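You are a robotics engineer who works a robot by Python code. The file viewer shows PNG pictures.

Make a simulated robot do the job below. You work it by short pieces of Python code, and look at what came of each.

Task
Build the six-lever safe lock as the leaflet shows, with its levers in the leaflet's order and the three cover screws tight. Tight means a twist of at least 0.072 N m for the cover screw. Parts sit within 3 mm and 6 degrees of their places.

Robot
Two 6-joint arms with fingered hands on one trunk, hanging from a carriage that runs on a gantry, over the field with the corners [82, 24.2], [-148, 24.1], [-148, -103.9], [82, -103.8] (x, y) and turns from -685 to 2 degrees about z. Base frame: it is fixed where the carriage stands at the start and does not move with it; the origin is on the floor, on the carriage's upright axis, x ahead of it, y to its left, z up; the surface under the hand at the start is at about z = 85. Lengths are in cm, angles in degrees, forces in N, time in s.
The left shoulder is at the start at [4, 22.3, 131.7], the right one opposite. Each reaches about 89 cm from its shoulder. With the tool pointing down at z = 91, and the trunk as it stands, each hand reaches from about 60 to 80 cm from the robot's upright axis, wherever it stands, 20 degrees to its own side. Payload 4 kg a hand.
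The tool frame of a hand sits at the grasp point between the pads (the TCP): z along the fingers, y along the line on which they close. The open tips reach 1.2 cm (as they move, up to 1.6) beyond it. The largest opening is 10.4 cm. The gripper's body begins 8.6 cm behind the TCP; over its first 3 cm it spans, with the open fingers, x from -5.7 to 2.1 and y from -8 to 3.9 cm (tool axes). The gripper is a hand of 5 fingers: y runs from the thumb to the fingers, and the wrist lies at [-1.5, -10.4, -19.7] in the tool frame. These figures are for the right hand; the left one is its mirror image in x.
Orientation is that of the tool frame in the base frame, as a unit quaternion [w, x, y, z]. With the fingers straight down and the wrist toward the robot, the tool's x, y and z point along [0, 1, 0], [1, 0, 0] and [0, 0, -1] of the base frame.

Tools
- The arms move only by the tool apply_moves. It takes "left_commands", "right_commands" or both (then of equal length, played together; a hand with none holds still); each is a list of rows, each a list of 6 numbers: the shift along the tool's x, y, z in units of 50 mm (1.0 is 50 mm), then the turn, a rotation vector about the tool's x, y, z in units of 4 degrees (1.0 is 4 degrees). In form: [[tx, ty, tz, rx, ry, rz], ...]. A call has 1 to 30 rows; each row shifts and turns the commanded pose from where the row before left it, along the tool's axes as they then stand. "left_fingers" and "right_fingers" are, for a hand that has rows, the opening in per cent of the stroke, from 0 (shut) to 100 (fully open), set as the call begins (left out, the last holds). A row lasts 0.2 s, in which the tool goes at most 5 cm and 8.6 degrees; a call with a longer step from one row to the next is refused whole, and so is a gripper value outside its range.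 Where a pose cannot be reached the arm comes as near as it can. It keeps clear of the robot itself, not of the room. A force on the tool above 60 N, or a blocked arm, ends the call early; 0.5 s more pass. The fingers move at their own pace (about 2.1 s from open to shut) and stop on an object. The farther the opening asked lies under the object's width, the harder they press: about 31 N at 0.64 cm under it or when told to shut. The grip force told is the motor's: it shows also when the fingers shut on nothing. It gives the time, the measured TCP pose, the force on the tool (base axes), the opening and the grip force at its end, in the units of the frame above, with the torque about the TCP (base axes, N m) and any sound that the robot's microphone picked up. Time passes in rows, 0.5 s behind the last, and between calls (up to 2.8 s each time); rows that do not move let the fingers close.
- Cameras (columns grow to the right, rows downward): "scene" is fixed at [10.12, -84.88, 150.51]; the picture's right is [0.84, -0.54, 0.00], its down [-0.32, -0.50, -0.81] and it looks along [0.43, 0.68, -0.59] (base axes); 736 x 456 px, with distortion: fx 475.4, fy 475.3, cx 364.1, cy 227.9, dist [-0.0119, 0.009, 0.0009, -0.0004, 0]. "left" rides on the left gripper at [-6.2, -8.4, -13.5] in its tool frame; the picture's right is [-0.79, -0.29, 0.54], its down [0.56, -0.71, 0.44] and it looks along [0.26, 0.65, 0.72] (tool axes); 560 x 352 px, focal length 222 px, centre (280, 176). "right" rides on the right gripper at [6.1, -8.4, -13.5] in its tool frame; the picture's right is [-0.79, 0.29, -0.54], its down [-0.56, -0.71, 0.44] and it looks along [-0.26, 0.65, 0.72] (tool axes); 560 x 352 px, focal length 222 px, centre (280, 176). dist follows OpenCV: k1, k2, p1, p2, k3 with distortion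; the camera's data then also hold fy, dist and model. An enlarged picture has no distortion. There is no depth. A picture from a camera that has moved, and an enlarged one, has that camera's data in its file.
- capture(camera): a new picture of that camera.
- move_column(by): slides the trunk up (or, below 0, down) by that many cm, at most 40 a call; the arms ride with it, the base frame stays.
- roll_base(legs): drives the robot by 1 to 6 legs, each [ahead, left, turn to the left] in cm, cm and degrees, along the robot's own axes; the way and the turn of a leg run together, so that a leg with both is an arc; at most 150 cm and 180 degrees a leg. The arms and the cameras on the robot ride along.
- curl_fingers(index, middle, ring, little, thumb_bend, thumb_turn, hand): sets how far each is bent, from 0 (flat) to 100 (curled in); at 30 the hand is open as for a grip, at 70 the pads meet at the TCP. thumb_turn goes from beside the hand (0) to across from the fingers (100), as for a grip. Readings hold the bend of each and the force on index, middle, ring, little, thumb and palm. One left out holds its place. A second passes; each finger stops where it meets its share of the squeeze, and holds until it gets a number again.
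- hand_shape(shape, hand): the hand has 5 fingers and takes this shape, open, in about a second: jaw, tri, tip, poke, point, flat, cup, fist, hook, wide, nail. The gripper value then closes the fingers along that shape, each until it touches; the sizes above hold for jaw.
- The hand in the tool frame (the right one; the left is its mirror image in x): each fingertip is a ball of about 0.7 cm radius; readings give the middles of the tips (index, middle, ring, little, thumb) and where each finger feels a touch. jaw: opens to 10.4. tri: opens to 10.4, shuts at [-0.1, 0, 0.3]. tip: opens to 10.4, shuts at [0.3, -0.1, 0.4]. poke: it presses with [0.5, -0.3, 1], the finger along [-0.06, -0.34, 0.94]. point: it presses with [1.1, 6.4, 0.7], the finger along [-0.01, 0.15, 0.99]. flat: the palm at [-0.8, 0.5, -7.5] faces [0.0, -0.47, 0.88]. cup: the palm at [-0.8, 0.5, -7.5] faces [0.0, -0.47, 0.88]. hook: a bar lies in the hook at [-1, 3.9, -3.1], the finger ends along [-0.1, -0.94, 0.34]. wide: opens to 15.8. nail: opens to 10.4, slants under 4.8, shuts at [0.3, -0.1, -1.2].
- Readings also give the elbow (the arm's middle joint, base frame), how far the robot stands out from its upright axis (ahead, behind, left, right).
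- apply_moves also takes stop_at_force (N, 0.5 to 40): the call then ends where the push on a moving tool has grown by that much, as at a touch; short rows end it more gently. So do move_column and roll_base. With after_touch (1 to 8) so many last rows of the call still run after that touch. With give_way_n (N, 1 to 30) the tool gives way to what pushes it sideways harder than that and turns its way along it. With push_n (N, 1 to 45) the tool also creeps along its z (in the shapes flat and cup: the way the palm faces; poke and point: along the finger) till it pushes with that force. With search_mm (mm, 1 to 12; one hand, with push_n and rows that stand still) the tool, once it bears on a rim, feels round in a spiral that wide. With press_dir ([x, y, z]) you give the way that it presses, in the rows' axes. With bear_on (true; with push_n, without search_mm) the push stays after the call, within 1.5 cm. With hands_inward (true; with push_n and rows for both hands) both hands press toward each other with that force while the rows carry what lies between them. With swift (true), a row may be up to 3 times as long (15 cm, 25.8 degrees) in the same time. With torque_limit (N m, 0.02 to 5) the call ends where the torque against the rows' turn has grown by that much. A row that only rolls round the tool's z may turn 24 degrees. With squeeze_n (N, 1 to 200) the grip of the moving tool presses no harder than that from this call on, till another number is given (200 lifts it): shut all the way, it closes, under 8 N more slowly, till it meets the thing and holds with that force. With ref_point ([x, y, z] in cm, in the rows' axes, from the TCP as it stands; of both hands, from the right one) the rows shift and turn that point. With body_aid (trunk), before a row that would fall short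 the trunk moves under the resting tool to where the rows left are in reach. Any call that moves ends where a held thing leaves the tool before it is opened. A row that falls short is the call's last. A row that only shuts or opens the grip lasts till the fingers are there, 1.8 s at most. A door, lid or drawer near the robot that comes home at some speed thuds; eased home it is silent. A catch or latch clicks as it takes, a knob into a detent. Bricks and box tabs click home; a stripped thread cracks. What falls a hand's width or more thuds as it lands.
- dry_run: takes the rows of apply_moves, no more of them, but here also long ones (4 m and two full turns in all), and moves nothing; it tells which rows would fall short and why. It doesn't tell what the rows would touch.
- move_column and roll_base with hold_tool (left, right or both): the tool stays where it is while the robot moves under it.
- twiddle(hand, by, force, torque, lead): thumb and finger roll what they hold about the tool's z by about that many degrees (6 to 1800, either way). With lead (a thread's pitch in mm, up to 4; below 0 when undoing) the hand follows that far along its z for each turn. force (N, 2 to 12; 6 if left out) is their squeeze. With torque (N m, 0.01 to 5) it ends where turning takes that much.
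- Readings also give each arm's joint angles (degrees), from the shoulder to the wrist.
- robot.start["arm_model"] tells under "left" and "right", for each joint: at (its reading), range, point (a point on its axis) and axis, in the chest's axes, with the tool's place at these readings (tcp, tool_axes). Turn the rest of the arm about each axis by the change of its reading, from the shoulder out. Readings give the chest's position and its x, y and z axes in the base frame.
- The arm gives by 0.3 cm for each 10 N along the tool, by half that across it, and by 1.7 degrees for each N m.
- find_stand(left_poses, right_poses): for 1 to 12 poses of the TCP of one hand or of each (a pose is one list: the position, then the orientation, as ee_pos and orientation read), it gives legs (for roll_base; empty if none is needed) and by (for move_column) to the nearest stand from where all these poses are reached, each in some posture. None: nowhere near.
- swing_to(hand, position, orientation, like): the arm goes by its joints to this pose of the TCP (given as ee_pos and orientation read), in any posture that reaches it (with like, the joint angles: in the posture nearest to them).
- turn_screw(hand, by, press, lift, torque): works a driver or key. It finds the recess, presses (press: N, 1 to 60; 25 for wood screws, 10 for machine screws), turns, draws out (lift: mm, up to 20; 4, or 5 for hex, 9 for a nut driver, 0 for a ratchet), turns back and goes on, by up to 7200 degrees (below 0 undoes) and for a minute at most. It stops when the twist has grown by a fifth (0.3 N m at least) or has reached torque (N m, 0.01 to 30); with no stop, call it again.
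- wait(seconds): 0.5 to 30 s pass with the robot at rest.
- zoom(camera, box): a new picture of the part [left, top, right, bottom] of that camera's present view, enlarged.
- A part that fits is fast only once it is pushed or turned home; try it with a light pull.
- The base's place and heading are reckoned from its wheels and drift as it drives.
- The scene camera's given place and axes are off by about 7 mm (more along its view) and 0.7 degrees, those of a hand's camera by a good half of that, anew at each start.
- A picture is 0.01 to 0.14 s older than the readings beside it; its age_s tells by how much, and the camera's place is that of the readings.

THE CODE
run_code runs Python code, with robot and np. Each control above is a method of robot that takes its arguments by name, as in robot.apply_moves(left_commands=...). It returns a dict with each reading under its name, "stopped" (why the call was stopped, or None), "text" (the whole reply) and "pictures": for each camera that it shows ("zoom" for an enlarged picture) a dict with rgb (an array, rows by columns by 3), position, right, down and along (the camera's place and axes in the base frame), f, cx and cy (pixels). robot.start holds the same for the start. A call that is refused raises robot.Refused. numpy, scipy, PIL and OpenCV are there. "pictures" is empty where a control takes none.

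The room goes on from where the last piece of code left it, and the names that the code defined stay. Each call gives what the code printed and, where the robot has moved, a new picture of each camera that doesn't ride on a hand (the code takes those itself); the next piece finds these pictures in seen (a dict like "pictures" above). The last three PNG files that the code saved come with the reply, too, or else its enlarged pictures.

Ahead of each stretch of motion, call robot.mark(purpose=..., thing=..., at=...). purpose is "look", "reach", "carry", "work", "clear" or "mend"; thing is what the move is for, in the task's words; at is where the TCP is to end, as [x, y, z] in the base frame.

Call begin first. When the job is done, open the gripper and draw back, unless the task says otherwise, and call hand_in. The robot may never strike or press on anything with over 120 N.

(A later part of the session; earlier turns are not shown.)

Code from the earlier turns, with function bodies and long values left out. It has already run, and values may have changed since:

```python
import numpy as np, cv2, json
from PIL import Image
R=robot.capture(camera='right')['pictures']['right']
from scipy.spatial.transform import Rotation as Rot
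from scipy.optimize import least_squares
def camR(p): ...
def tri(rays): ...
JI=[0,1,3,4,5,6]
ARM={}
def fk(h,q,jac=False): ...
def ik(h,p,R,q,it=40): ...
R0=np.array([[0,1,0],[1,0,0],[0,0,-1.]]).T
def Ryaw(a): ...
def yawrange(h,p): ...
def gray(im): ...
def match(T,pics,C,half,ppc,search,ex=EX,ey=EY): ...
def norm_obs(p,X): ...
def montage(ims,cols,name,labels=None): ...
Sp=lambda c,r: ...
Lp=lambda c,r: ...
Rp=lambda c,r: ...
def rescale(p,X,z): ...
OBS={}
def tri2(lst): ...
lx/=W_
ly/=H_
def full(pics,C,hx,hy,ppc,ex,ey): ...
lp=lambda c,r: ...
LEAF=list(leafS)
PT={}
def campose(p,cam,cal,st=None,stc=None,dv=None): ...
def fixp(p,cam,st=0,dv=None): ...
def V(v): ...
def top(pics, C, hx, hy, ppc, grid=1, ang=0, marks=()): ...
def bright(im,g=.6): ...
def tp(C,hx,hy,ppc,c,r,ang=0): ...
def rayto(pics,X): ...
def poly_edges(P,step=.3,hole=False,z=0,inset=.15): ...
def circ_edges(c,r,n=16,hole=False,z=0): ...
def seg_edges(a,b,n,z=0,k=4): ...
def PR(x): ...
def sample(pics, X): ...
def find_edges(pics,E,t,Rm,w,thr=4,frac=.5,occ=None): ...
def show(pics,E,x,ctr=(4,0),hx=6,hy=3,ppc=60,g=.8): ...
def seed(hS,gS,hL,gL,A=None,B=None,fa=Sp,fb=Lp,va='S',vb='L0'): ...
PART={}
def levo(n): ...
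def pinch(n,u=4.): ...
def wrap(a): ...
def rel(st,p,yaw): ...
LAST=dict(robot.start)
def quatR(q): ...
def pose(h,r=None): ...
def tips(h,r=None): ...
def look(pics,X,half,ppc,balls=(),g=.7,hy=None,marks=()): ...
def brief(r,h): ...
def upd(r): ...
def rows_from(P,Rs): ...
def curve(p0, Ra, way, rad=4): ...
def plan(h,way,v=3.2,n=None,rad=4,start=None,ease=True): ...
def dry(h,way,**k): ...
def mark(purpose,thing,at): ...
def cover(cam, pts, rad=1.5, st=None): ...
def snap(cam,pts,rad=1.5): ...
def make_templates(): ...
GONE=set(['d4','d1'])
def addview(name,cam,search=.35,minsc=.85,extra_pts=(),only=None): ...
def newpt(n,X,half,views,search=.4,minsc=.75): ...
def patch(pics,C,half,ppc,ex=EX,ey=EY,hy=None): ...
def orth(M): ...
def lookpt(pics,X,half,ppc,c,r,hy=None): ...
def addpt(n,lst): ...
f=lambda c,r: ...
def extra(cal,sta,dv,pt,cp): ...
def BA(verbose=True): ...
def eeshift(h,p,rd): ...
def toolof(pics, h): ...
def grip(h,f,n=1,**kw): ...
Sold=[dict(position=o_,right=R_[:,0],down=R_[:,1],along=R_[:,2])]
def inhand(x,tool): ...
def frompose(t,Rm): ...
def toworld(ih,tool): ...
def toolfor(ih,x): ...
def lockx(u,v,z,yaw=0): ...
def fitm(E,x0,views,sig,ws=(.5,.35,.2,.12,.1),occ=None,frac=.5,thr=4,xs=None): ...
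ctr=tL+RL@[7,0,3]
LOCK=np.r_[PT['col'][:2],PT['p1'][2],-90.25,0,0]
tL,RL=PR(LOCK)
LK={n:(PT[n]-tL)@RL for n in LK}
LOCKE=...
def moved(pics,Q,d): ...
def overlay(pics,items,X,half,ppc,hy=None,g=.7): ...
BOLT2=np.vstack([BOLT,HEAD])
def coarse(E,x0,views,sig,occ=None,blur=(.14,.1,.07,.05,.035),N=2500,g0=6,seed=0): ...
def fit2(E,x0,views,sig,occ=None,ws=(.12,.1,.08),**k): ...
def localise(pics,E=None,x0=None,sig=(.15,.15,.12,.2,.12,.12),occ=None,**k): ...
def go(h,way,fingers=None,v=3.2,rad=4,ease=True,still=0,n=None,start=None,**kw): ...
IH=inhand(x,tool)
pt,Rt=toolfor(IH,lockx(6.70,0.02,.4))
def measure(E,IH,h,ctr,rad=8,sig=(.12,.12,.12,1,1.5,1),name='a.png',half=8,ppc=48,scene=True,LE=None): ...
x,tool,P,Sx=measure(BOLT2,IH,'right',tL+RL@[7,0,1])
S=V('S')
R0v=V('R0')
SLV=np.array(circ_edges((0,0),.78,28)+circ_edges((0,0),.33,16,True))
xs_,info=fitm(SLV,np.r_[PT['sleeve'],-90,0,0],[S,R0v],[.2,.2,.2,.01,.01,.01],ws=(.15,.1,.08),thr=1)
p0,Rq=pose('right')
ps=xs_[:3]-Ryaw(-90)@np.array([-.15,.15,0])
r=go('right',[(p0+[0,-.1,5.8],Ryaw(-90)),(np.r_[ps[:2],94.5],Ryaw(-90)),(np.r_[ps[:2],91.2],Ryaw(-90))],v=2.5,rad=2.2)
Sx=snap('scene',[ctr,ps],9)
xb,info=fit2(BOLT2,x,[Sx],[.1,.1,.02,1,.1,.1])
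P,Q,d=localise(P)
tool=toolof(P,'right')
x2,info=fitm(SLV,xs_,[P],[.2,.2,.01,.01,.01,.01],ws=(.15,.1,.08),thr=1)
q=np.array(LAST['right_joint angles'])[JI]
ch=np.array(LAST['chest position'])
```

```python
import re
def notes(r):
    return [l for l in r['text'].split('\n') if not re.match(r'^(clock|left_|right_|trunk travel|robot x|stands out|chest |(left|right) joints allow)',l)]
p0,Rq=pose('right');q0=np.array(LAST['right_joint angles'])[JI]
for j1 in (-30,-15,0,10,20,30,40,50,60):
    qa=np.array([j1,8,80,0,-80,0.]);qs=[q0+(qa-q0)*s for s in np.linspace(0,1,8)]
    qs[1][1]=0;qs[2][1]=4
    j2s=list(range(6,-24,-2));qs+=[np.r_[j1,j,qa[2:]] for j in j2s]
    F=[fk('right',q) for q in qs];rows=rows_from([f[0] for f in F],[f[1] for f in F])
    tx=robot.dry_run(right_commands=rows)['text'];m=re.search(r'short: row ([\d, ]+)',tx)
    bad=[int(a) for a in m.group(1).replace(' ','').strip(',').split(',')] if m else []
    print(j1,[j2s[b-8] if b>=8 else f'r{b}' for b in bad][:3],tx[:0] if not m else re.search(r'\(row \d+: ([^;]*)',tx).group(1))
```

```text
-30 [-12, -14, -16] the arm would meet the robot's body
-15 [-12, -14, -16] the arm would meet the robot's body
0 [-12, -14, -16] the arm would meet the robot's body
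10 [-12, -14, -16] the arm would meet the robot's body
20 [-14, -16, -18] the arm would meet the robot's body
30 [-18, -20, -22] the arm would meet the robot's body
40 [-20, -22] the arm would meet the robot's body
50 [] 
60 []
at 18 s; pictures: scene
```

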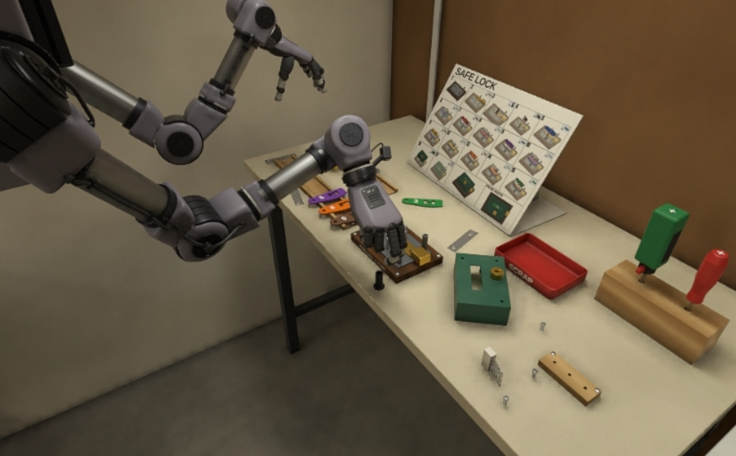

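```python
def margin(h,q):
    r=ARM[h]['rng'];return min(np.minimum(q-r[:,0],r[:,1]-q).min(),q[1]-np.interp(q[0],[10,20,30,40,50],[-10,-12,-15,-18,-23]))
def check(**cmd):
    tx=robot.dry_run(**cmd)['text']
    if 'every row is in reach' not in tx:raise RuntimeError(tx[:500])
def go(h,way,fingers=None,v=3.2,rad=4,ease=True,still=0,n=None,start=None,**kw):
    rows,Q=plan(h,way,v,n,rad,start,ease);rows+= [[0.]*6]*still
    assert len(rows)<=30,len(rows)
    a={h+'_commands':rows};check(**a)
    if fingers is not None:a[h+'_fingers']=float(fingers)
    r=upd(robot.apply_moves(**a,**kw));brief(r,h);print(*notes(r),sep='\n');return r
Rg=Ryaw(-30);ps=np.r_[xs_[:2],88.35]-Rg@np.array([-.15,.12,0])
mark('reach','sleeve',ps)
r=go('right',[(ps+[.4,0,4],Ryaw(-55)),(ps+[0,0,1.5],Rg),(ps,Rg)],v=2,rad=1.5,start=tool,fingers=32)
if not notes(r) and not r['stopped']:
    P=snap('right',[ps],4);tool=toolof(P,'right')
    x2,info=fitm(SLV,xs_,[P],[.2,.2,.01,.01,.01,.01],ws=(.15,.1,.08),thr=1);print(inhand(x2,tool)[0],info,r['right_fingertips'])
    Image.fromarray(overlay(P,[(SLV,x2)],ps,4,80)).save('a.png')
```

```text
Traceback (most recent call last):
  File "code34", line 15, in <module>
    r=go('right',[(ps+[.4,0,4],Ryaw(-55)),(ps+[0,0,1.5],Rg),(ps,Rg)],v=2,rad=1.5,start=tool,fingers=32)
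  File "code34", line 10, in go
    a={h+'_commands':rows};check(**a)
                           ~~~~~^^^^^
  File "code34", line 6, in check
    if 'every row is in reach' not in tx:raise RuntimeError(tx[:500])
                                         ^^^^^^^^^^^^^^^^^^^^^^^^^^^^
RuntimeError: right hand would fall short: row 2, 3, 4, 5, 6, 7, 8, 9, 10, 11, 12 (row 2: the arm would meet the robot's body; short by 0.3 cm and 5.0 degrees; another posture of the arm reaches the last pose; with body_aid the robot looks for a place from which the rows are in reach)
right fingertips at the last pose, as now bent (base frame): [[53.7, -27.8, 87.7], [52.7, -29.4, 87.7], [49.1, -29.1, 93.7], [48.1, -30.4, 94.3], [48.5, -25.8, 87.9]]
at 18 s; pictures: scene
```

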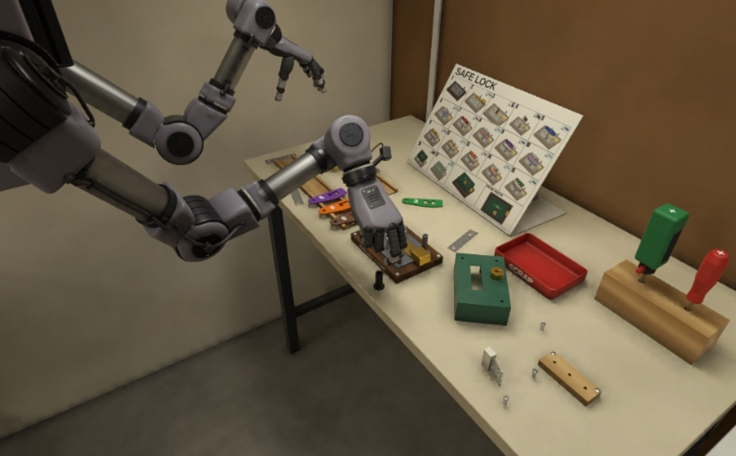

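```python
def trace(h,way,start=None,**k):
    rows,Q=plan(h,way,start=start,**k);q=np.array(LAST[h+'_joint angles'])[JI];ch=np.array(LAST['chest position']);Rc=np.array(LAST['chest axes']).T;out=[]
    for a in Q[1:]:
        Rt=Rot.from_euler('ZYX',a[3:]*2,degrees=True).as_matrix()@R0;q,e=ik(h,(a[:3]-ch)@Rc,Rc.T@Rt,q);out.append((round(margin(h,q),1) if e<.1 else -99))
    return [float(o) for o in out],q
for nm,pp in (('hover',np.array([52,-27.4,94])),('sleeve',ps),('pin',PT['key']+[0,0,3])):
    q=q0;o=[]
    for a in range(-120,91,15):
        q,e=ik('right',pp-ch,Ryaw(a),q);o.append(f'{a}:{margin("right",q):.1f}' if e<.1 else f'{a}:x')
    print(nm,*o)
```

```text
hover -120:x -105:1.2 -90:-0.4 -75:-2.1 -60:-2.6 -45:-1.5 -30:1.3 -15:5.7 0:11.4 15:17.7 30:23.5 45:21.9 60:16.9 75:9.9 90:1.8
sleeve -120:x -105:0.9 -90:-1.5 -75:-2.8 -60:-3.0 -45:-2.0 -30:0.9 -15:5.1 0:10.4 15:16.1 30:21.2 45:25.4 60:23.1 75:15.5 90:7.2
pin -120:x -105:0.8 -90:-2.5 -75:-4.8 -60:-6.3 -45:-6.6 -30:-5.5 -15:-2.9 0:1.2 15:6.1 30:11.2 45:15.8 60:17.5 75:11.6 90:5.5
at 18 s; pictures: none, as the robot has not moved
```

```python
Rg=Ryaw(-20);ps=np.r_[xs_[:2],88.35]-Rg@np.array([-.15,.12,0])
way=[(np.array([52.3,-30.5,93.6]),Ryaw(-72)),(np.array([51.5,-29.3,92.3]),Ryaw(-38)),(ps+[0,0,2.3],Rg),(ps,Rg)]
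print(trace('right',way,start=tool,v=2,rad=1.5))
mark('reach','sleeve',ps)
r=go('right',way,v=2,rad=1.5,start=tool,fingers=32)
if not notes(r) and not r['stopped']:
    P=snap('right',[ps],4);tool=toolof(P,'right')
    x2,info=fitm(SLV,xs_,[P],[.2,.2,.01,.01,.01,.01],ws=(.15,.1,.08),thr=1);print(inhand(x2,tool)[0],info,r['right_fingertips'])
    Image.fromarray(overlay(P,[(SLV,x2)],ps,4,80)).save('a.png')
```

```text
([-0.1, 0.7, 2.0, 2.2, 1.9, 1.9, 2.1, 2.7, 2.8, 2.8, 3.3, 3.5, 3.6], array([  7.514,  -6.431, 104.624, -18.04 , -76.71 ,  17.353]))
t=20.6 right p=[ 50.74 -27.21  88.2 ] ypr=[-20.    0.3   0. ] F=[-0.8, 0.1, 0.0] T=[0.02, -0.03, 0.02] open=3.46 grip=0.0 ff=[0.0, 0.0, 0.1, 0.0, 0.0, 0.0] stop=None

[-0.149  0.199 -0.536] {'n': 44, 'inl': 44, 'med': 0.014, 'sd': array([0.02, 0.02, 0.01, 0.01, 0.01, 0.01])} [[0.78, 2.37, 0.39], [-1.03, 2.4, 0.44], [-2.6, -0.74, -5.53], [-4.19, -0.99, -6.03], [0.05, -2.37, 0.36]]
at 21 s; pictures: scene, a.png
```

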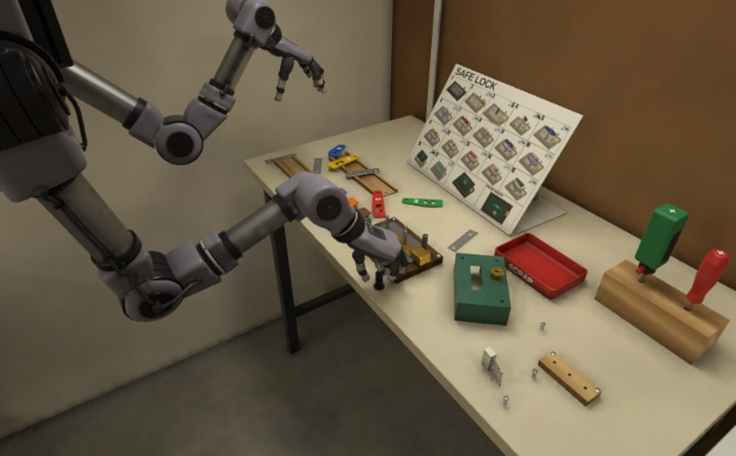

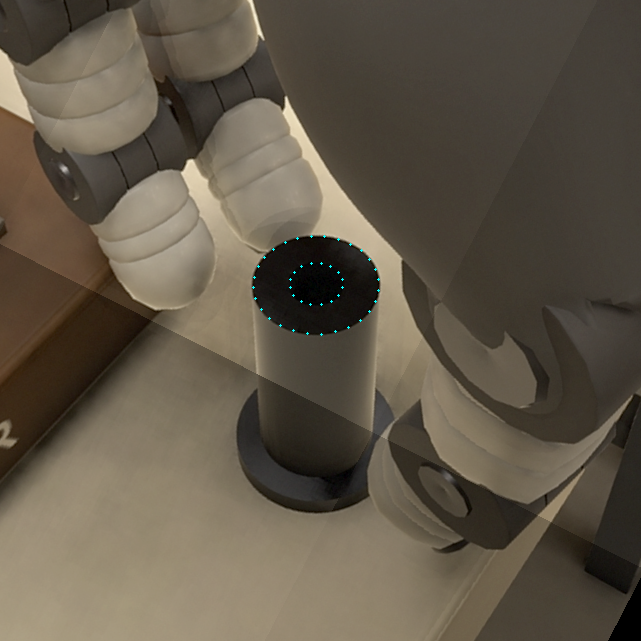

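```python
mark('reach','sleeve',ps)
r=grip('right',0,squeeze_n=12)
P=snap('right',[ps],4);tool=toolof(P,'right')
SLV2=np.vstack([SLV,circ_edges((0,0),1.12,28,z=-3.38)])
x2,info=fit2(SLV2,xs_,[P],[.15,.15,.05,.01,2,2],thr=1);IH=inhand(x2,tool);print(x2,IH[0],info)
kp=tL+RL@LK['key'];Rt=Ryaw(45);pt=kp+[0,0,.7+3.75]-Rt@IH[0]
way=[(tool[0]+[0,0,5],Ryaw(-12)),(pt+[-1,-1,.8],Ryaw(38)),(pt,Rt)]
print(trace('right',way,start=tool,v=2.2,rad=2.5))
mark('carry','sleeve',pt)
r=go('right',way,v=2.2,rad=2.5,start=tool)
P=snap('right',[kp,kp+[0,0,4],tL+RL@[0,-4,2],tL+RL@[0,2,2],tL+RL@[6,2,2]],4);Sx=snap('scene',[kp+[0,0,2]],6)
P,Q,d=localise(P);tool=toolof(P,'right')
x0=toworld(IH,tool);x2,info=fit2(SLV2,x0,[P,Sx],[.15,.15,.15,.01,2,2],thr=1);print(x0,x2,info,kp)
montage([overlay(v,[(LOCKE,LOCK),(SLV2,x2)],kp+[0,0,1.5],5,75) for v in (Sx,P)],2,'a.png')
```

```text
t=22.3 right p=[ 50.76 -27.2   88.23] ypr=[-20.    0.2   0.1] F=[-0.7, -0.2, -0.5] T=[0.0, 0.01, -0.01] open=0.84 grip=8.4 ff=[2.9, 4.9, 0.0, 0.0, 7.0, 0.0] stop=None
tips [[0.61, 1.06, 0.44], [-1.02, 0.83, 0.48], [-2.61, -0.7, -5.74], [-4.23, -0.97, -6.34], [0.13, -1.22, 0.28]]
[ 51.043 -27.305  88.754 -90.      1.627  -0.622] [-0.076  0.061 -0.513] {'n': 71, 'inl': 59, 'med': 0.019, 'sd': array([0.03, 0.03, 0.05, 0.01, 0.44, 0.43])}
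([3.9, 4.4, 5.2, 6.7, 8.0, 9.3, 10.6, 11.9, 13.1, 14.4, 15.4, 15.8, 16.0], array([ 26.665,   1.975,  95.823,  27.241, -93.899, -36.533]))
t=25.3 right p=[ 57.43 -20.62  94.28] ypr=[45.2  0.4 -0. ] F=[-0.3, -0.6, -0.2] T=[0.01, 0.01, -0.02] open=0.54 grip=8.6 ff=[4.2, 5.9, 0.1, 0.1, 8.0, 0.1] stop=None

localise [-0.029  0.088  0.154 -0.067  0.038  0.021] {'n': 166, 'inl': 155, 'med': 0.009, 'sd': array([0.02, 0.01, 0.02, 0.08, 0.09, 0.08])}
[ 57.612 -20.638  94.722 -24.573   1.579  -1.079] [ 57.596 -20.69   94.733 -24.573   2.44    0.079] {'n': 138, 'inl': 106, 'med': 0.02, 'sd': array([0.02, 0.02, 0.02, 0.01, 0.34, 0.3 ])} [ 57.695 -20.647  90.383]
at 25 s; pictures: scene, a.png
```

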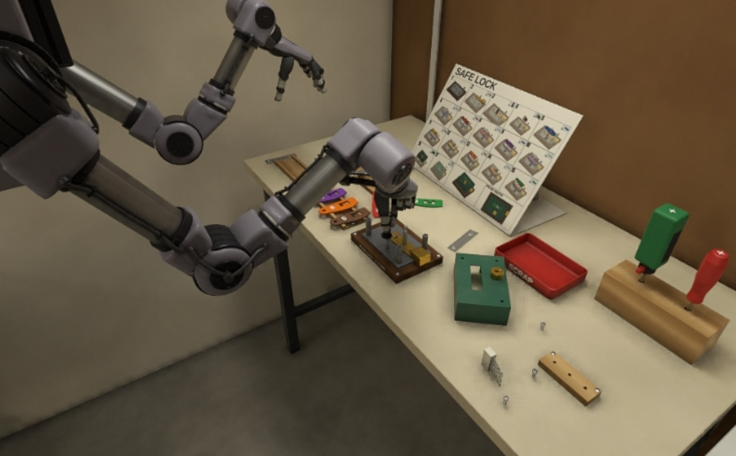

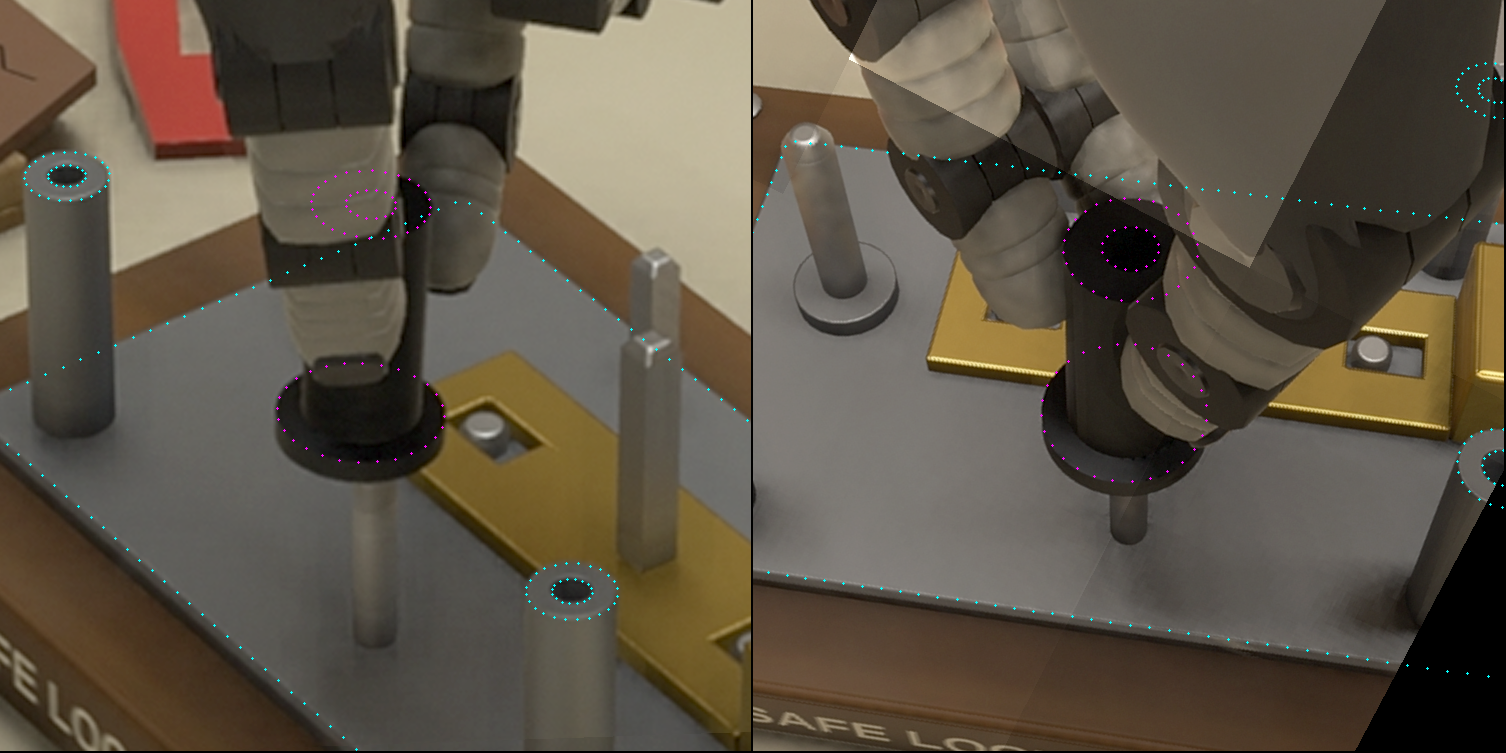

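```python
IH=inhand(x2,tool);xt=np.r_[kp[:2],LOCK[2]+3.74,x2[3],0,0];pt,Rt=toolfor(IH,xt);print(LOCK,pt)
mark('carry','sleeve',pt)
r=go('right',[(pt+[0,0,3.45],Rt),(pt+[0,0,3.2],Rt),(pt+[0,0,-.15],Rt)],v=.25,rad=.1,ease=False,start=tool,stop_at_force=4)
P=snap('right',[kp,kp+[0,0,-2],tL+RL@[0,-4,2],tL+RL@[0,2,2],tL+RL@[6,2,2]],4);Sx=snap('scene',[kp+[0,0,0]],6)
P,Q,d=localise(P);tool=toolof(P,'right')
x0=toworld(IH,tool);x2,info=fit2(SLV2,x0,[P,Sx],[.15,.15,.15,.01,2,2],thr=1);print(x0,x2,info,xt)
montage([overlay(v,[(LOCKE,LOCK),(SLV2,x2)],kp+[0,0,-.5],5,75) for v in (Sx,P)],2,'a.png')
```

```text
[ 61.494 -15.078  87.415 -90.25    0.      0.   ] [ 57.631 -20.598  90.628]
t=29.6 right p=[ 57.59 -20.71  90.62] ypr=[45.1 -0.5 -2. ] F=[-0.7, -0.3, 3.0] T=[0.0, -0.01, 0.04] open=0.73 grip=8.4 ff=[4.2, 5.8, 0.0, 0.0, 8.4, 0.1] stop=None

localise [ 0.054 -0.042  0.168 -0.135  0.023 -0.002] {'n': 174, 'inl': 153, 'med': 0.009, 'sd': array([0.02, 0.01, 0.02, 0.09, 0.08, 0.08])}
[ 57.756 -20.591  91.11  -24.751   0.163   0.227] [ 57.757 -20.597  91.129 -24.751   0.624  -0.024] {'n': 139, 'inl': 111, 'med': 0.022, 'sd': array([0.02, 0.02, 0.02, 0.01, 0.35, 0.31])} [ 57.695 -20.647  91.155 -24.573   0.      0.   ]
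at 30 s; pictures: scene, a.png
```

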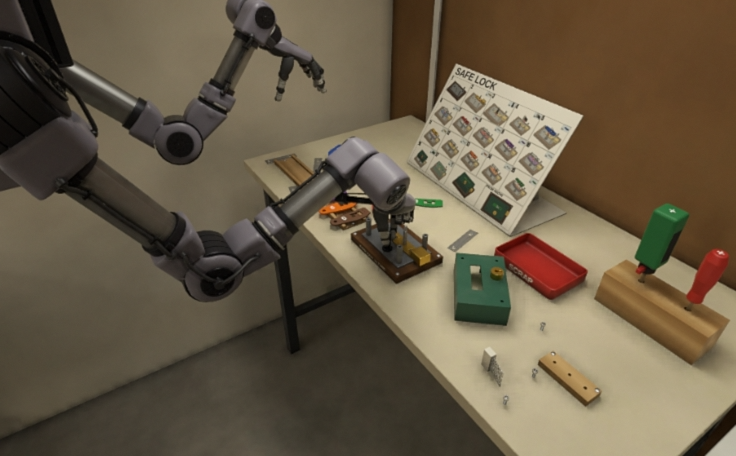

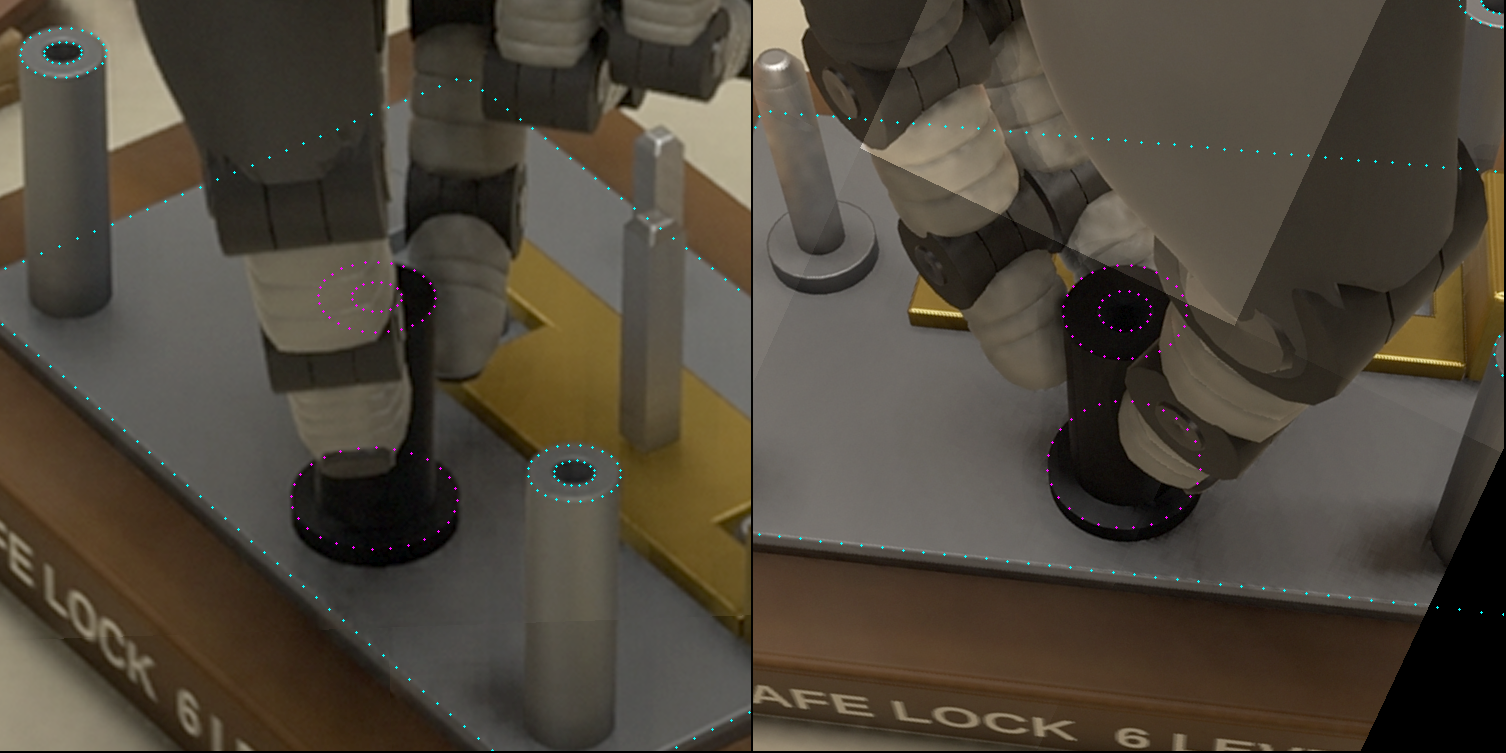

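```python
# leaflet plane from the calibrated points
LP=np.array([PT[n] for n in LEAF if n in PT]);c0=LP.mean(0);nrm=np.linalg.svd(LP-c0)[2][2];nrm*=np.sign(-nrm[0])
lx2=np.cross([0,0,1.],nrm);lx2/=np.linalg.norm(lx2);lx2*=np.sign(lx2@lx);ly2=np.cross(nrm,lx2);ly2*=np.sign(ly2@ly)
S=V('S');R0v=V('R0')
cs=[PT['n4']+lx2*3.7+ly2*2.9,PT['n5']+lx2*3.5+ly2*2.9,PT['n10']+lx2*3.4+ly2*2.9]
Sl=snap('scene',cs,5)
for c,nm in zip(cs,'abc'):Image.fromarray(bright(patch(Sl,c,4,150,lx2,ly2,3),.8)).save(nm+'.png')
SPT=np.array(poly_edges([(-.88,.58),(.88,.58),(.88,-.58),(-.88,-.58)],.15,inset=.1))
x,info=fit2(SPT,[55.15,-53.7,88.65,-96,0,0],[S,R0v,V('R1')],[.3,.3,.3,3,.01,.01]);print(x,info);PART['spring']=x
```

```text
Traceback (most recent call last):
  File "code39", line 6, in <module>
    cs=[PT['n4']+lx2*3.7+ly2*2.9,PT['n5']+lx2*3.5+ly2*2.9,PT['n10']+lx2*3.4+ly2*2.9]
        ~~^^^^^^
KeyError: 'n4'
at 30 s; pictures: none, as the robot has not moved
```

```python
cs=[PT['n5']+lx2*(3.7-8.05)+ly2*2.9,PT['n5']+lx2*3.5+ly2*2.9,PT['n10']+lx2*3.4+ly2*2.9]
Sl=snap('scene',cs,5)
for c,nm in zip(cs,'abc'):Image.fromarray(bright(patch(Sl,c,4,150,lx2,ly2,3),.8)).save(nm+'.png')
SPT=np.array(poly_edges([(-.88,.58),(.88,.58),(.88,-.58),(-.88,-.58)],.15,inset=.1))
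x,info=fit2(SPT,[55.15,-53.7,88.65,-96,0,0],[S,R0v,V('R1')],[.3,.3,.3,3,.01,.01]);print(x,info);PART['spring']=x
```

```text
[ 55.197 -53.716  88.949 -95.674  -0.     -0.   ] {'n': 108, 'inl': 108, 'med': 0.01, 'sd': array([0.01, 0.01, 0.01, 0.83, 0.01, 0.01])}
at 30 s; pictures: a.png, b.png, c.png
```

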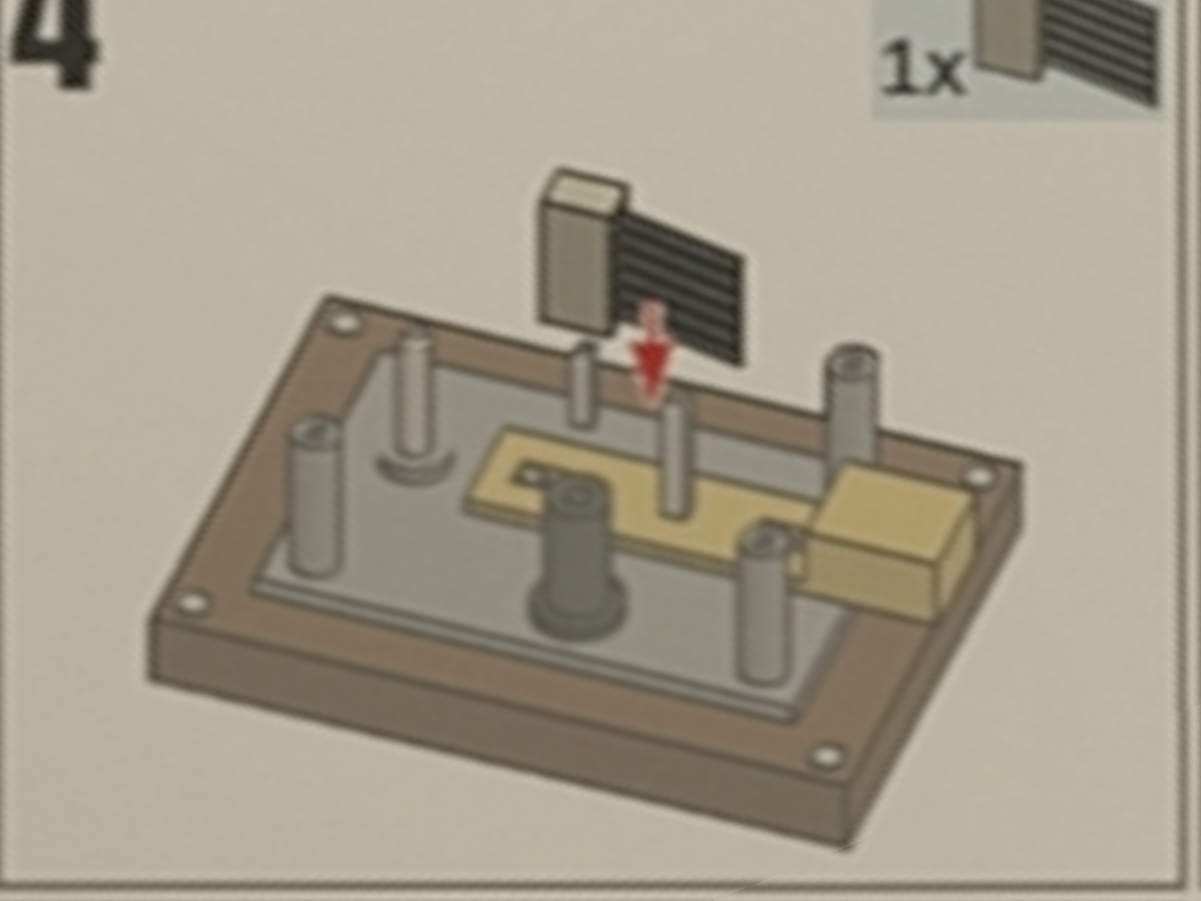

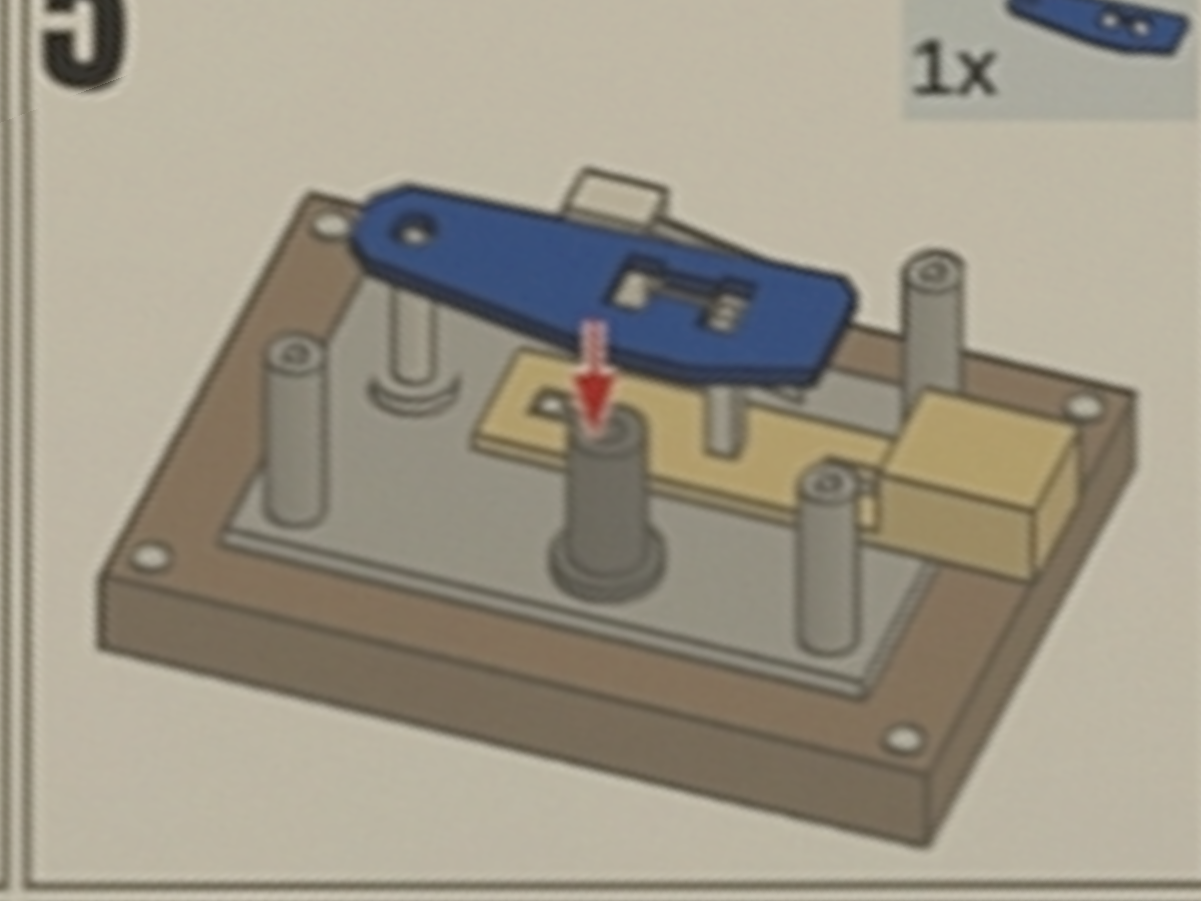

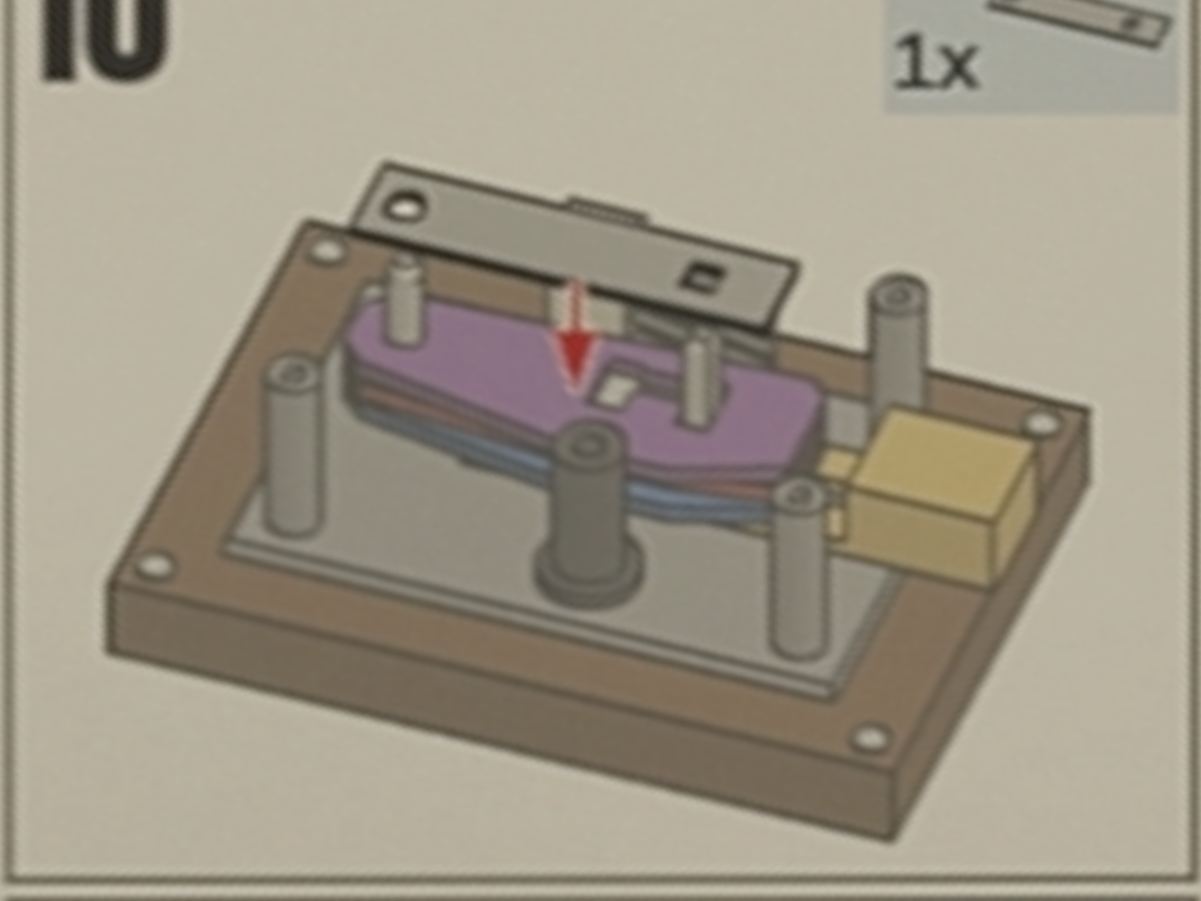

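```python
GONE|={'sleeve'}
xs=PART['spring'];Rg=Ryaw(xs[3]+90);ps=np.r_[xs[:2],xs[2]-.45]-Rg@np.array([.3,-.1,0])
p0,Rq=pose('right')
mark('clear','sleeve',p0+[0,0,4])
r=grip('right',24)
mark('reach','spring block',ps+[0,0,6])
r=go('right',[(p0+[0,0,5.3],Rq),(ps+[0,3,7.5],Ryaw(0)),(ps+[0,0,6],Rg)],rad=3)
r=upd(robot.hand_shape(shape='tip',hand='right'))
P=snap('right',[xs[:3],PT['cov3'],PT['cc2'],PT['blk1']],3);tool=toolof(P,'right')
x,info=fit2(SPT,xs,[P],[.3,.3,.02,2,.01,.01]);print(x-xs,info)
ps=np.r_[x[:2],xs[2]-.45]-Rg@np.array([.3,-.1,0])
mark('reach','spring block',ps)
r=go('right',[(ps,Rg)],v=1.0,start=tool,fingers=29)
print(r['right_fingertips'])
P=snap('right',[xs[:3]],4);tool=toolof(P,'right');Sx=snap('scene',[xs[:3]],6)
x,info=fit2(SPT,xs,[P],[.3,.3,.02,2,.01,.01]);print(inhand(x,tool)[0],info)
montage([overlay(v,[(SPT,x)],xs[:3],5,70) for v in (Sx,P)],2,'a.png')
```

```text
t=31.1 right p=[ 57.5  -20.38  90.46] ypr=[45.2 -0.3 -2. ] F=[-0.2, 0.3, 0.0] T=[0.02, 0.04, 0.03] open=2.69 grip=0.1 ff=[0.0, 0.0, 0.0, 0.0, 0.0, 0.1] stop=None
tips [[0.68, 1.9, 0.4], [-1.03, 2.0, 0.38], [-2.55, -0.66, -5.49], [-4.21, -0.88, -6.29], [0.0, -2.13, 0.25]]
t=34.5 right p=[ 55.5  -54.18  94.4 ] ypr=[-5.4 -0.3  0. ] F=[-0.3, -0.8, -0.5] T=[-0.02, 0.02, 0.06] open=2.72 grip=0.0 ff=[0.0, 0.0, 0.0, 0.0, 0.0, 0.1] stop=None

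[ 0.199 -0.024  0.001 -0.144 -0.     0.   ] {'n': 36, 'inl': 36, 'med': 0.007, 'sd': array([0.02, 0.02, 0.02, 1.16, 0.01, 0.01])}
t=40.5 right p=[ 55.23 -54.02  88.34] ypr=[-5.8  0.2 -0. ] F=[0.7, -0.5, -0.5] T=[0.02, 0.03, 0.01] open=2.96 grip=0.1 ff=[0.0, 0.1, 0.0, 0.1, 0.0, 0.0] stop=None

[[0.7, 2.14, 0.42], [-0.95, -0.39, -4.69], [-2.67, -0.68, -5.5], [-4.16, -0.99, -6.14], [0.05, -2.32, 0.32]]
[ 0.33   0.013 -0.399] {'n': 36, 'inl': 32, 'med': 0.015, 'sd': array([0.02, 0.02, 0.02, 1.23, 0.01, 0.01])}
at 40 s; pictures: scene, a.png
```

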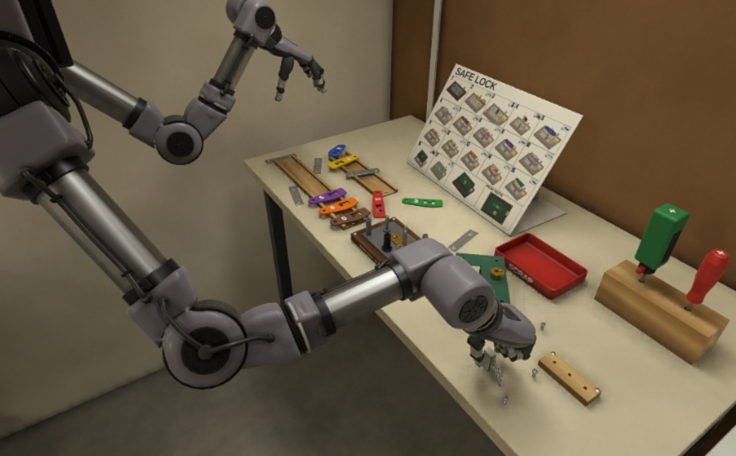

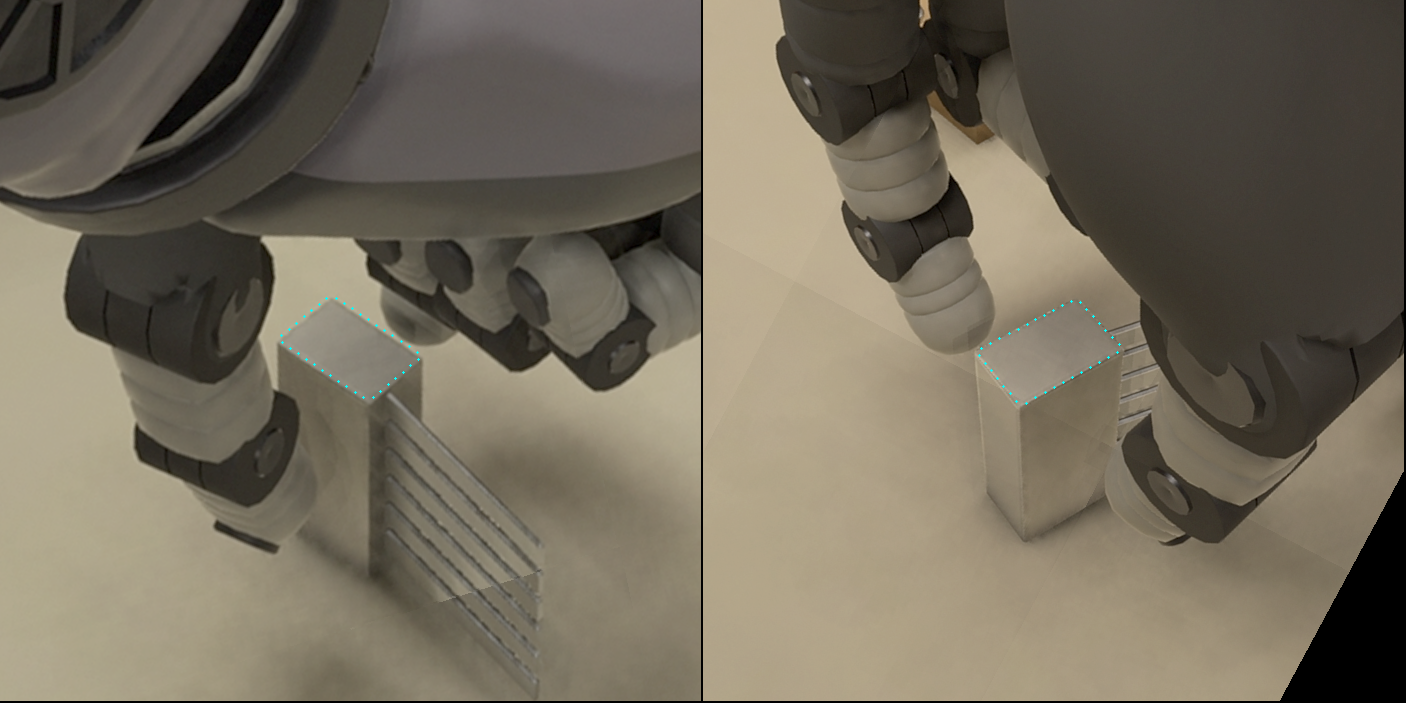

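```python
mark('reach','spring block',ps)
r=grip('right',0,squeeze_n=14)
P=snap('right',[xs[:3]],4);tool=toolof(P,'right')
def vert_edges(pts,z0,z1,k=8):
    # upright edges, with a level normal each
    return [np.r_[p[:2],z,p[2:],0] for p in pts for z in np.linspace(z0,z1,k)]
SPB=np.array(poly_edges([(-.88,.58),(.88,.58),(.88,-.58),(-.88,-.58)],.15,inset=.1,z=-3.9))
SP2=np.vstack([SPT,SPB])
x,info=fit2(SP2,np.r_[x[:2],xs[2:]],[P],[.15,.15,.04,3,2,2]);IH=inhand(x,tool);print(x,info,IH[0])
sqp=tL+RL@LK['sq'];xt=np.r_[sqp[:2],sqp[2]+3.9+.6,LOCK[3],0,0];pt,Rt=toolfor(IH,xt)
way=[(tool[0]+[0,0,8.5],tool[1]),(pt+[0,0,3.2],Rt),(pt,Rt)]
print(trace('right',way,start=tool,rad=3))
mark('carry','spring block',pt)
r=go('right',way,start=tool,rad=3)
P=snap('right',[sqp,sqp+[0,0,4],tL+RL@[0,-4,2],tL+RL@[0,2,2],tL+RL@[6,2,2]],4);Sx=snap('scene',[sqp+[0,0,2]],6)
P,Q,d=localise(P);tool=toolof(P,'right')
x0=toworld(IH,tool);x2,info=fit2(SP2,x0,[P,Sx],[.15,.15,.15,2,3,2]);print(x0,x2,info,xt)
montage([overlay(v,[(LOCKE,LOCK),(SP2,x2)],sqp+[0,0,1.5],5,75) for v in (Sx,P)],2,'a.png')
```

```text
t=41.8 right p=[ 55.2  -54.03  88.35] ypr=[-5.8  0.2 -0. ] F=[0.2, 0.0, 0.2] T=[0.01, -0.05, -0.02] open=0.7 grip=13.7 ff=[10.7, 0.0, 0.0, 0.0, 10.7, 0.0] stop=None
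tips [[0.58, 0.72, 0.42], [-0.96, -0.43, -4.95], [-2.57, -0.76, -5.69], [-4.19, -1.01, -6.38], [-0.21, -1.31, 0.3]]
[ 55.127 -53.751  88.95  -95.08    0.449  -2.294] {'n': 59, 'inl': 45, 'med': 0.028, 'sd': array([0.03, 0.03, 0.04, 1.33, 0.45, 0.46])} [ 0.258 -0.068 -0.389]
([49.4, 49.3, 46.0, 42.2, 39.6, 37.3, 35.2, 33.5, 31.7, 27.2, 22.8, 18.5, 14.4, 10.6, 6.9, 3.6, 2.9, 2.9], array([ 29.803, -12.032,  82.607, -13.48 , -73.467,   2.503]))
t=45.8 right p=[ 64.16 -18.69  93.63] ypr=[-1.  -2.  -0.6] F=[0.6, -0.3, 0.2] T=[-0.01, -0.01, 0.01] open=0.58 grip=14.2 ff=[14.1, 0.0, 0.0, 0.0, 14.2, 0.1] stop=None

localise [-0.038  0.133  0.027 -0.139  0.014  0.044] {'n': 166, 'inl': 147, 'med': 0.007, 'sd': array([0.01, 0.01, 0.03, 0.08, 0.09, 0.1 ])}
[ 64.142 -18.502  94.214 -89.923  -0.081  -0.176] [ 64.25  -18.468  94.189 -88.718   0.456  -1.465] {'n': 105, 'inl': 66, 'med': 0.033, 'sd': array([0.02, 0.02, 0.02, 1.  , 0.43, 0.36])} [ 64.204 -18.478  94.319 -90.25    0.      0.   ]
at 46 s; pictures: scene, a.png
```

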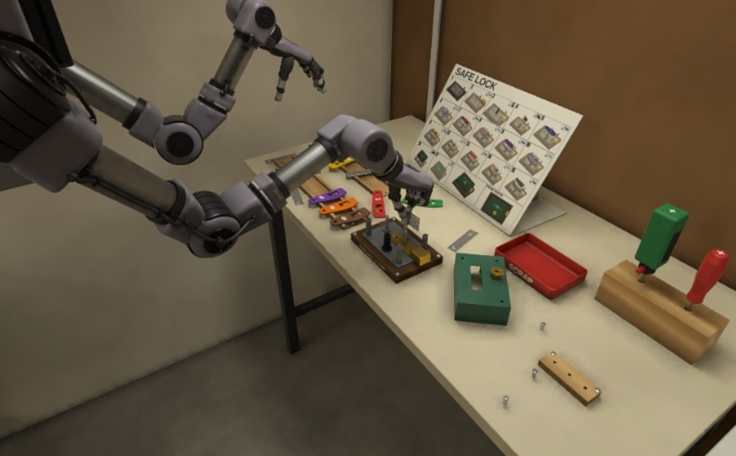

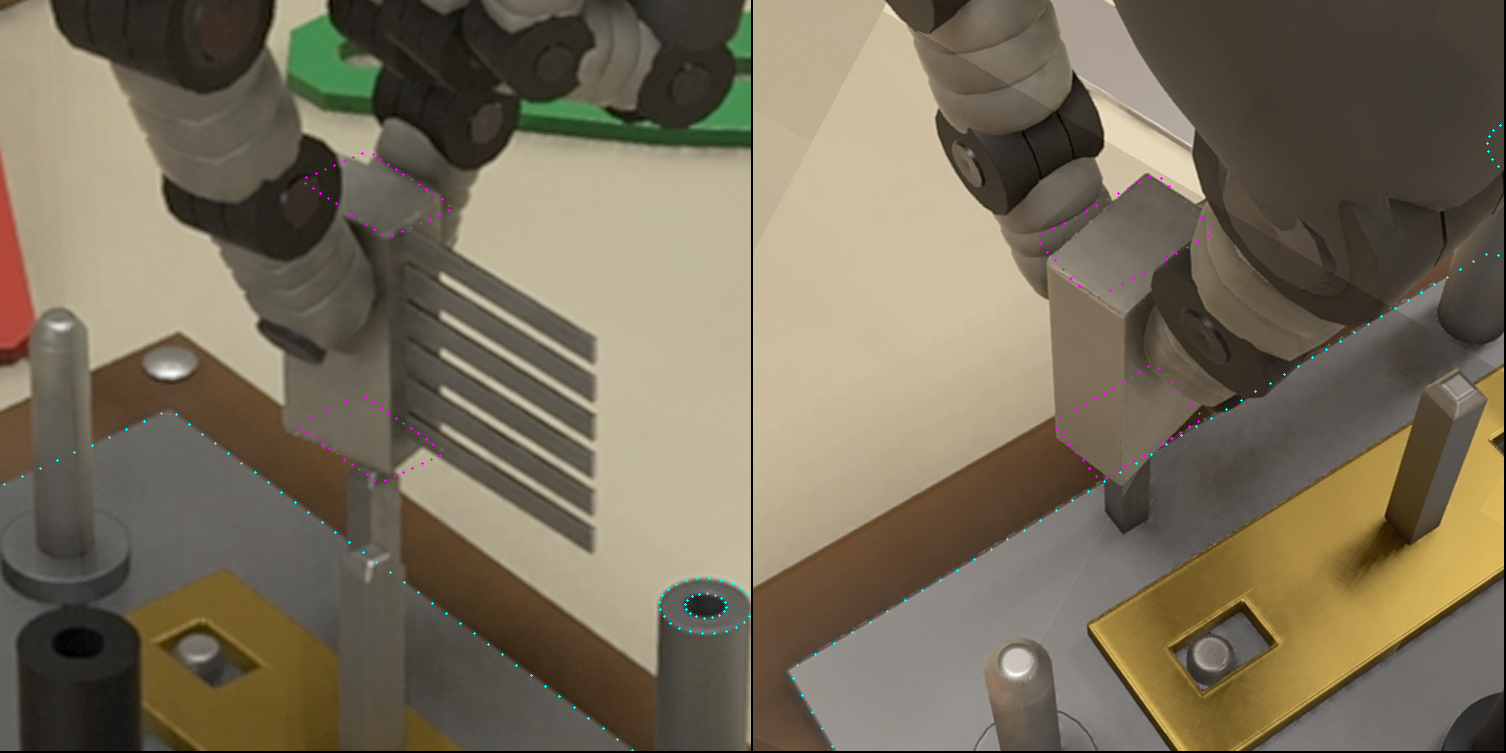

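```python
o_,R_=campose(R,'right',np.r_[-0.256,0.027,0.037,np.radians([-0.144,-0.016,-0.215])]);Rold=[dict(position=o_,right=R_[:,0],down=R_[:,1],along=R_[:,2])]
C=np.array([56,-57.5,85.1]);f=lambda c,r:tp(C,7.5,6,52,c,r)
addpt('leaftip',[('S',Sold,f(314,292)),('R0',Rold,f(1387-783,378))])
def tri_obs(n):
    rs=[]
    for v,xy in OBS[n].items():
        p=V(v)[0];d=camR(p)@np.r_[xy,1];rs.append((p['position'],d/np.linalg.norm(d)))
    return tri(rs)
lt,e=tri_obs('leaftip');OBS.pop('leaftip');ts,Rs_=PR(PART['spring']);ltm=(lt-ts)@Rs_;print(ltm,e)
def fitpts(obs,x0,sig=(1,1,1,20,20,20)):
    x0=np.array(x0,float)
    def res(x):
        t,Rm=PR(x);return np.concatenate([np.cross(t+Rm@np.array(m)-o,d)/.03 for m,(o,d) in obs]+[(x-x0)/np.array(sig)])
    s=least_squares(res,x0);return s.x,np.round(np.linalg.norm(s.fun[:-6].reshape(-1,3),axis=1)*.03,3)
X=sqp+[0,0,1.5];fs=lambda c,r:rayto(Sx,lookpt(Sx,X,5,75,c,r));fh=lambda c,r:rayto(P,lookpt(P,X,5,75,c-753,r))
obs=[((.88,-.58,0),fs(388,233)),((.88,.58,0),fs(440,207)),((.88,-.58,-3.9),fs(385,475)),((-.88,-.58,-3.9),fs(284,428)),(ltm,fs(597,340)),
((-.88,.58,0),fh(1048,264)),((-.88,-.58,0),fh(1123,317)),((.88,.58,0),fh(1148,176)),((-.88,.58,-3.9),fh(1057,438)),((-.88,-.58,-3.9),fh(1121,485))]
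x2,e=fitpts(obs,x0);print(x2,e)
montage([overlay(v,[(LOCKE,LOCK),(SP2,x2)],X,5,75) for v in (Sx,P)],2,'a.png')
```

```text
[ 4.399 -0.974 -0.047] [0.03239566624969808, 0.03239566624972035]
[ 63.992 -18.447  94.307 -75.041   0.341   0.794] [0.03  0.165 0.066 0.04  0.073 0.019 0.025 0.021 0.032 0.051]
at 46 s; pictures: a.png
```

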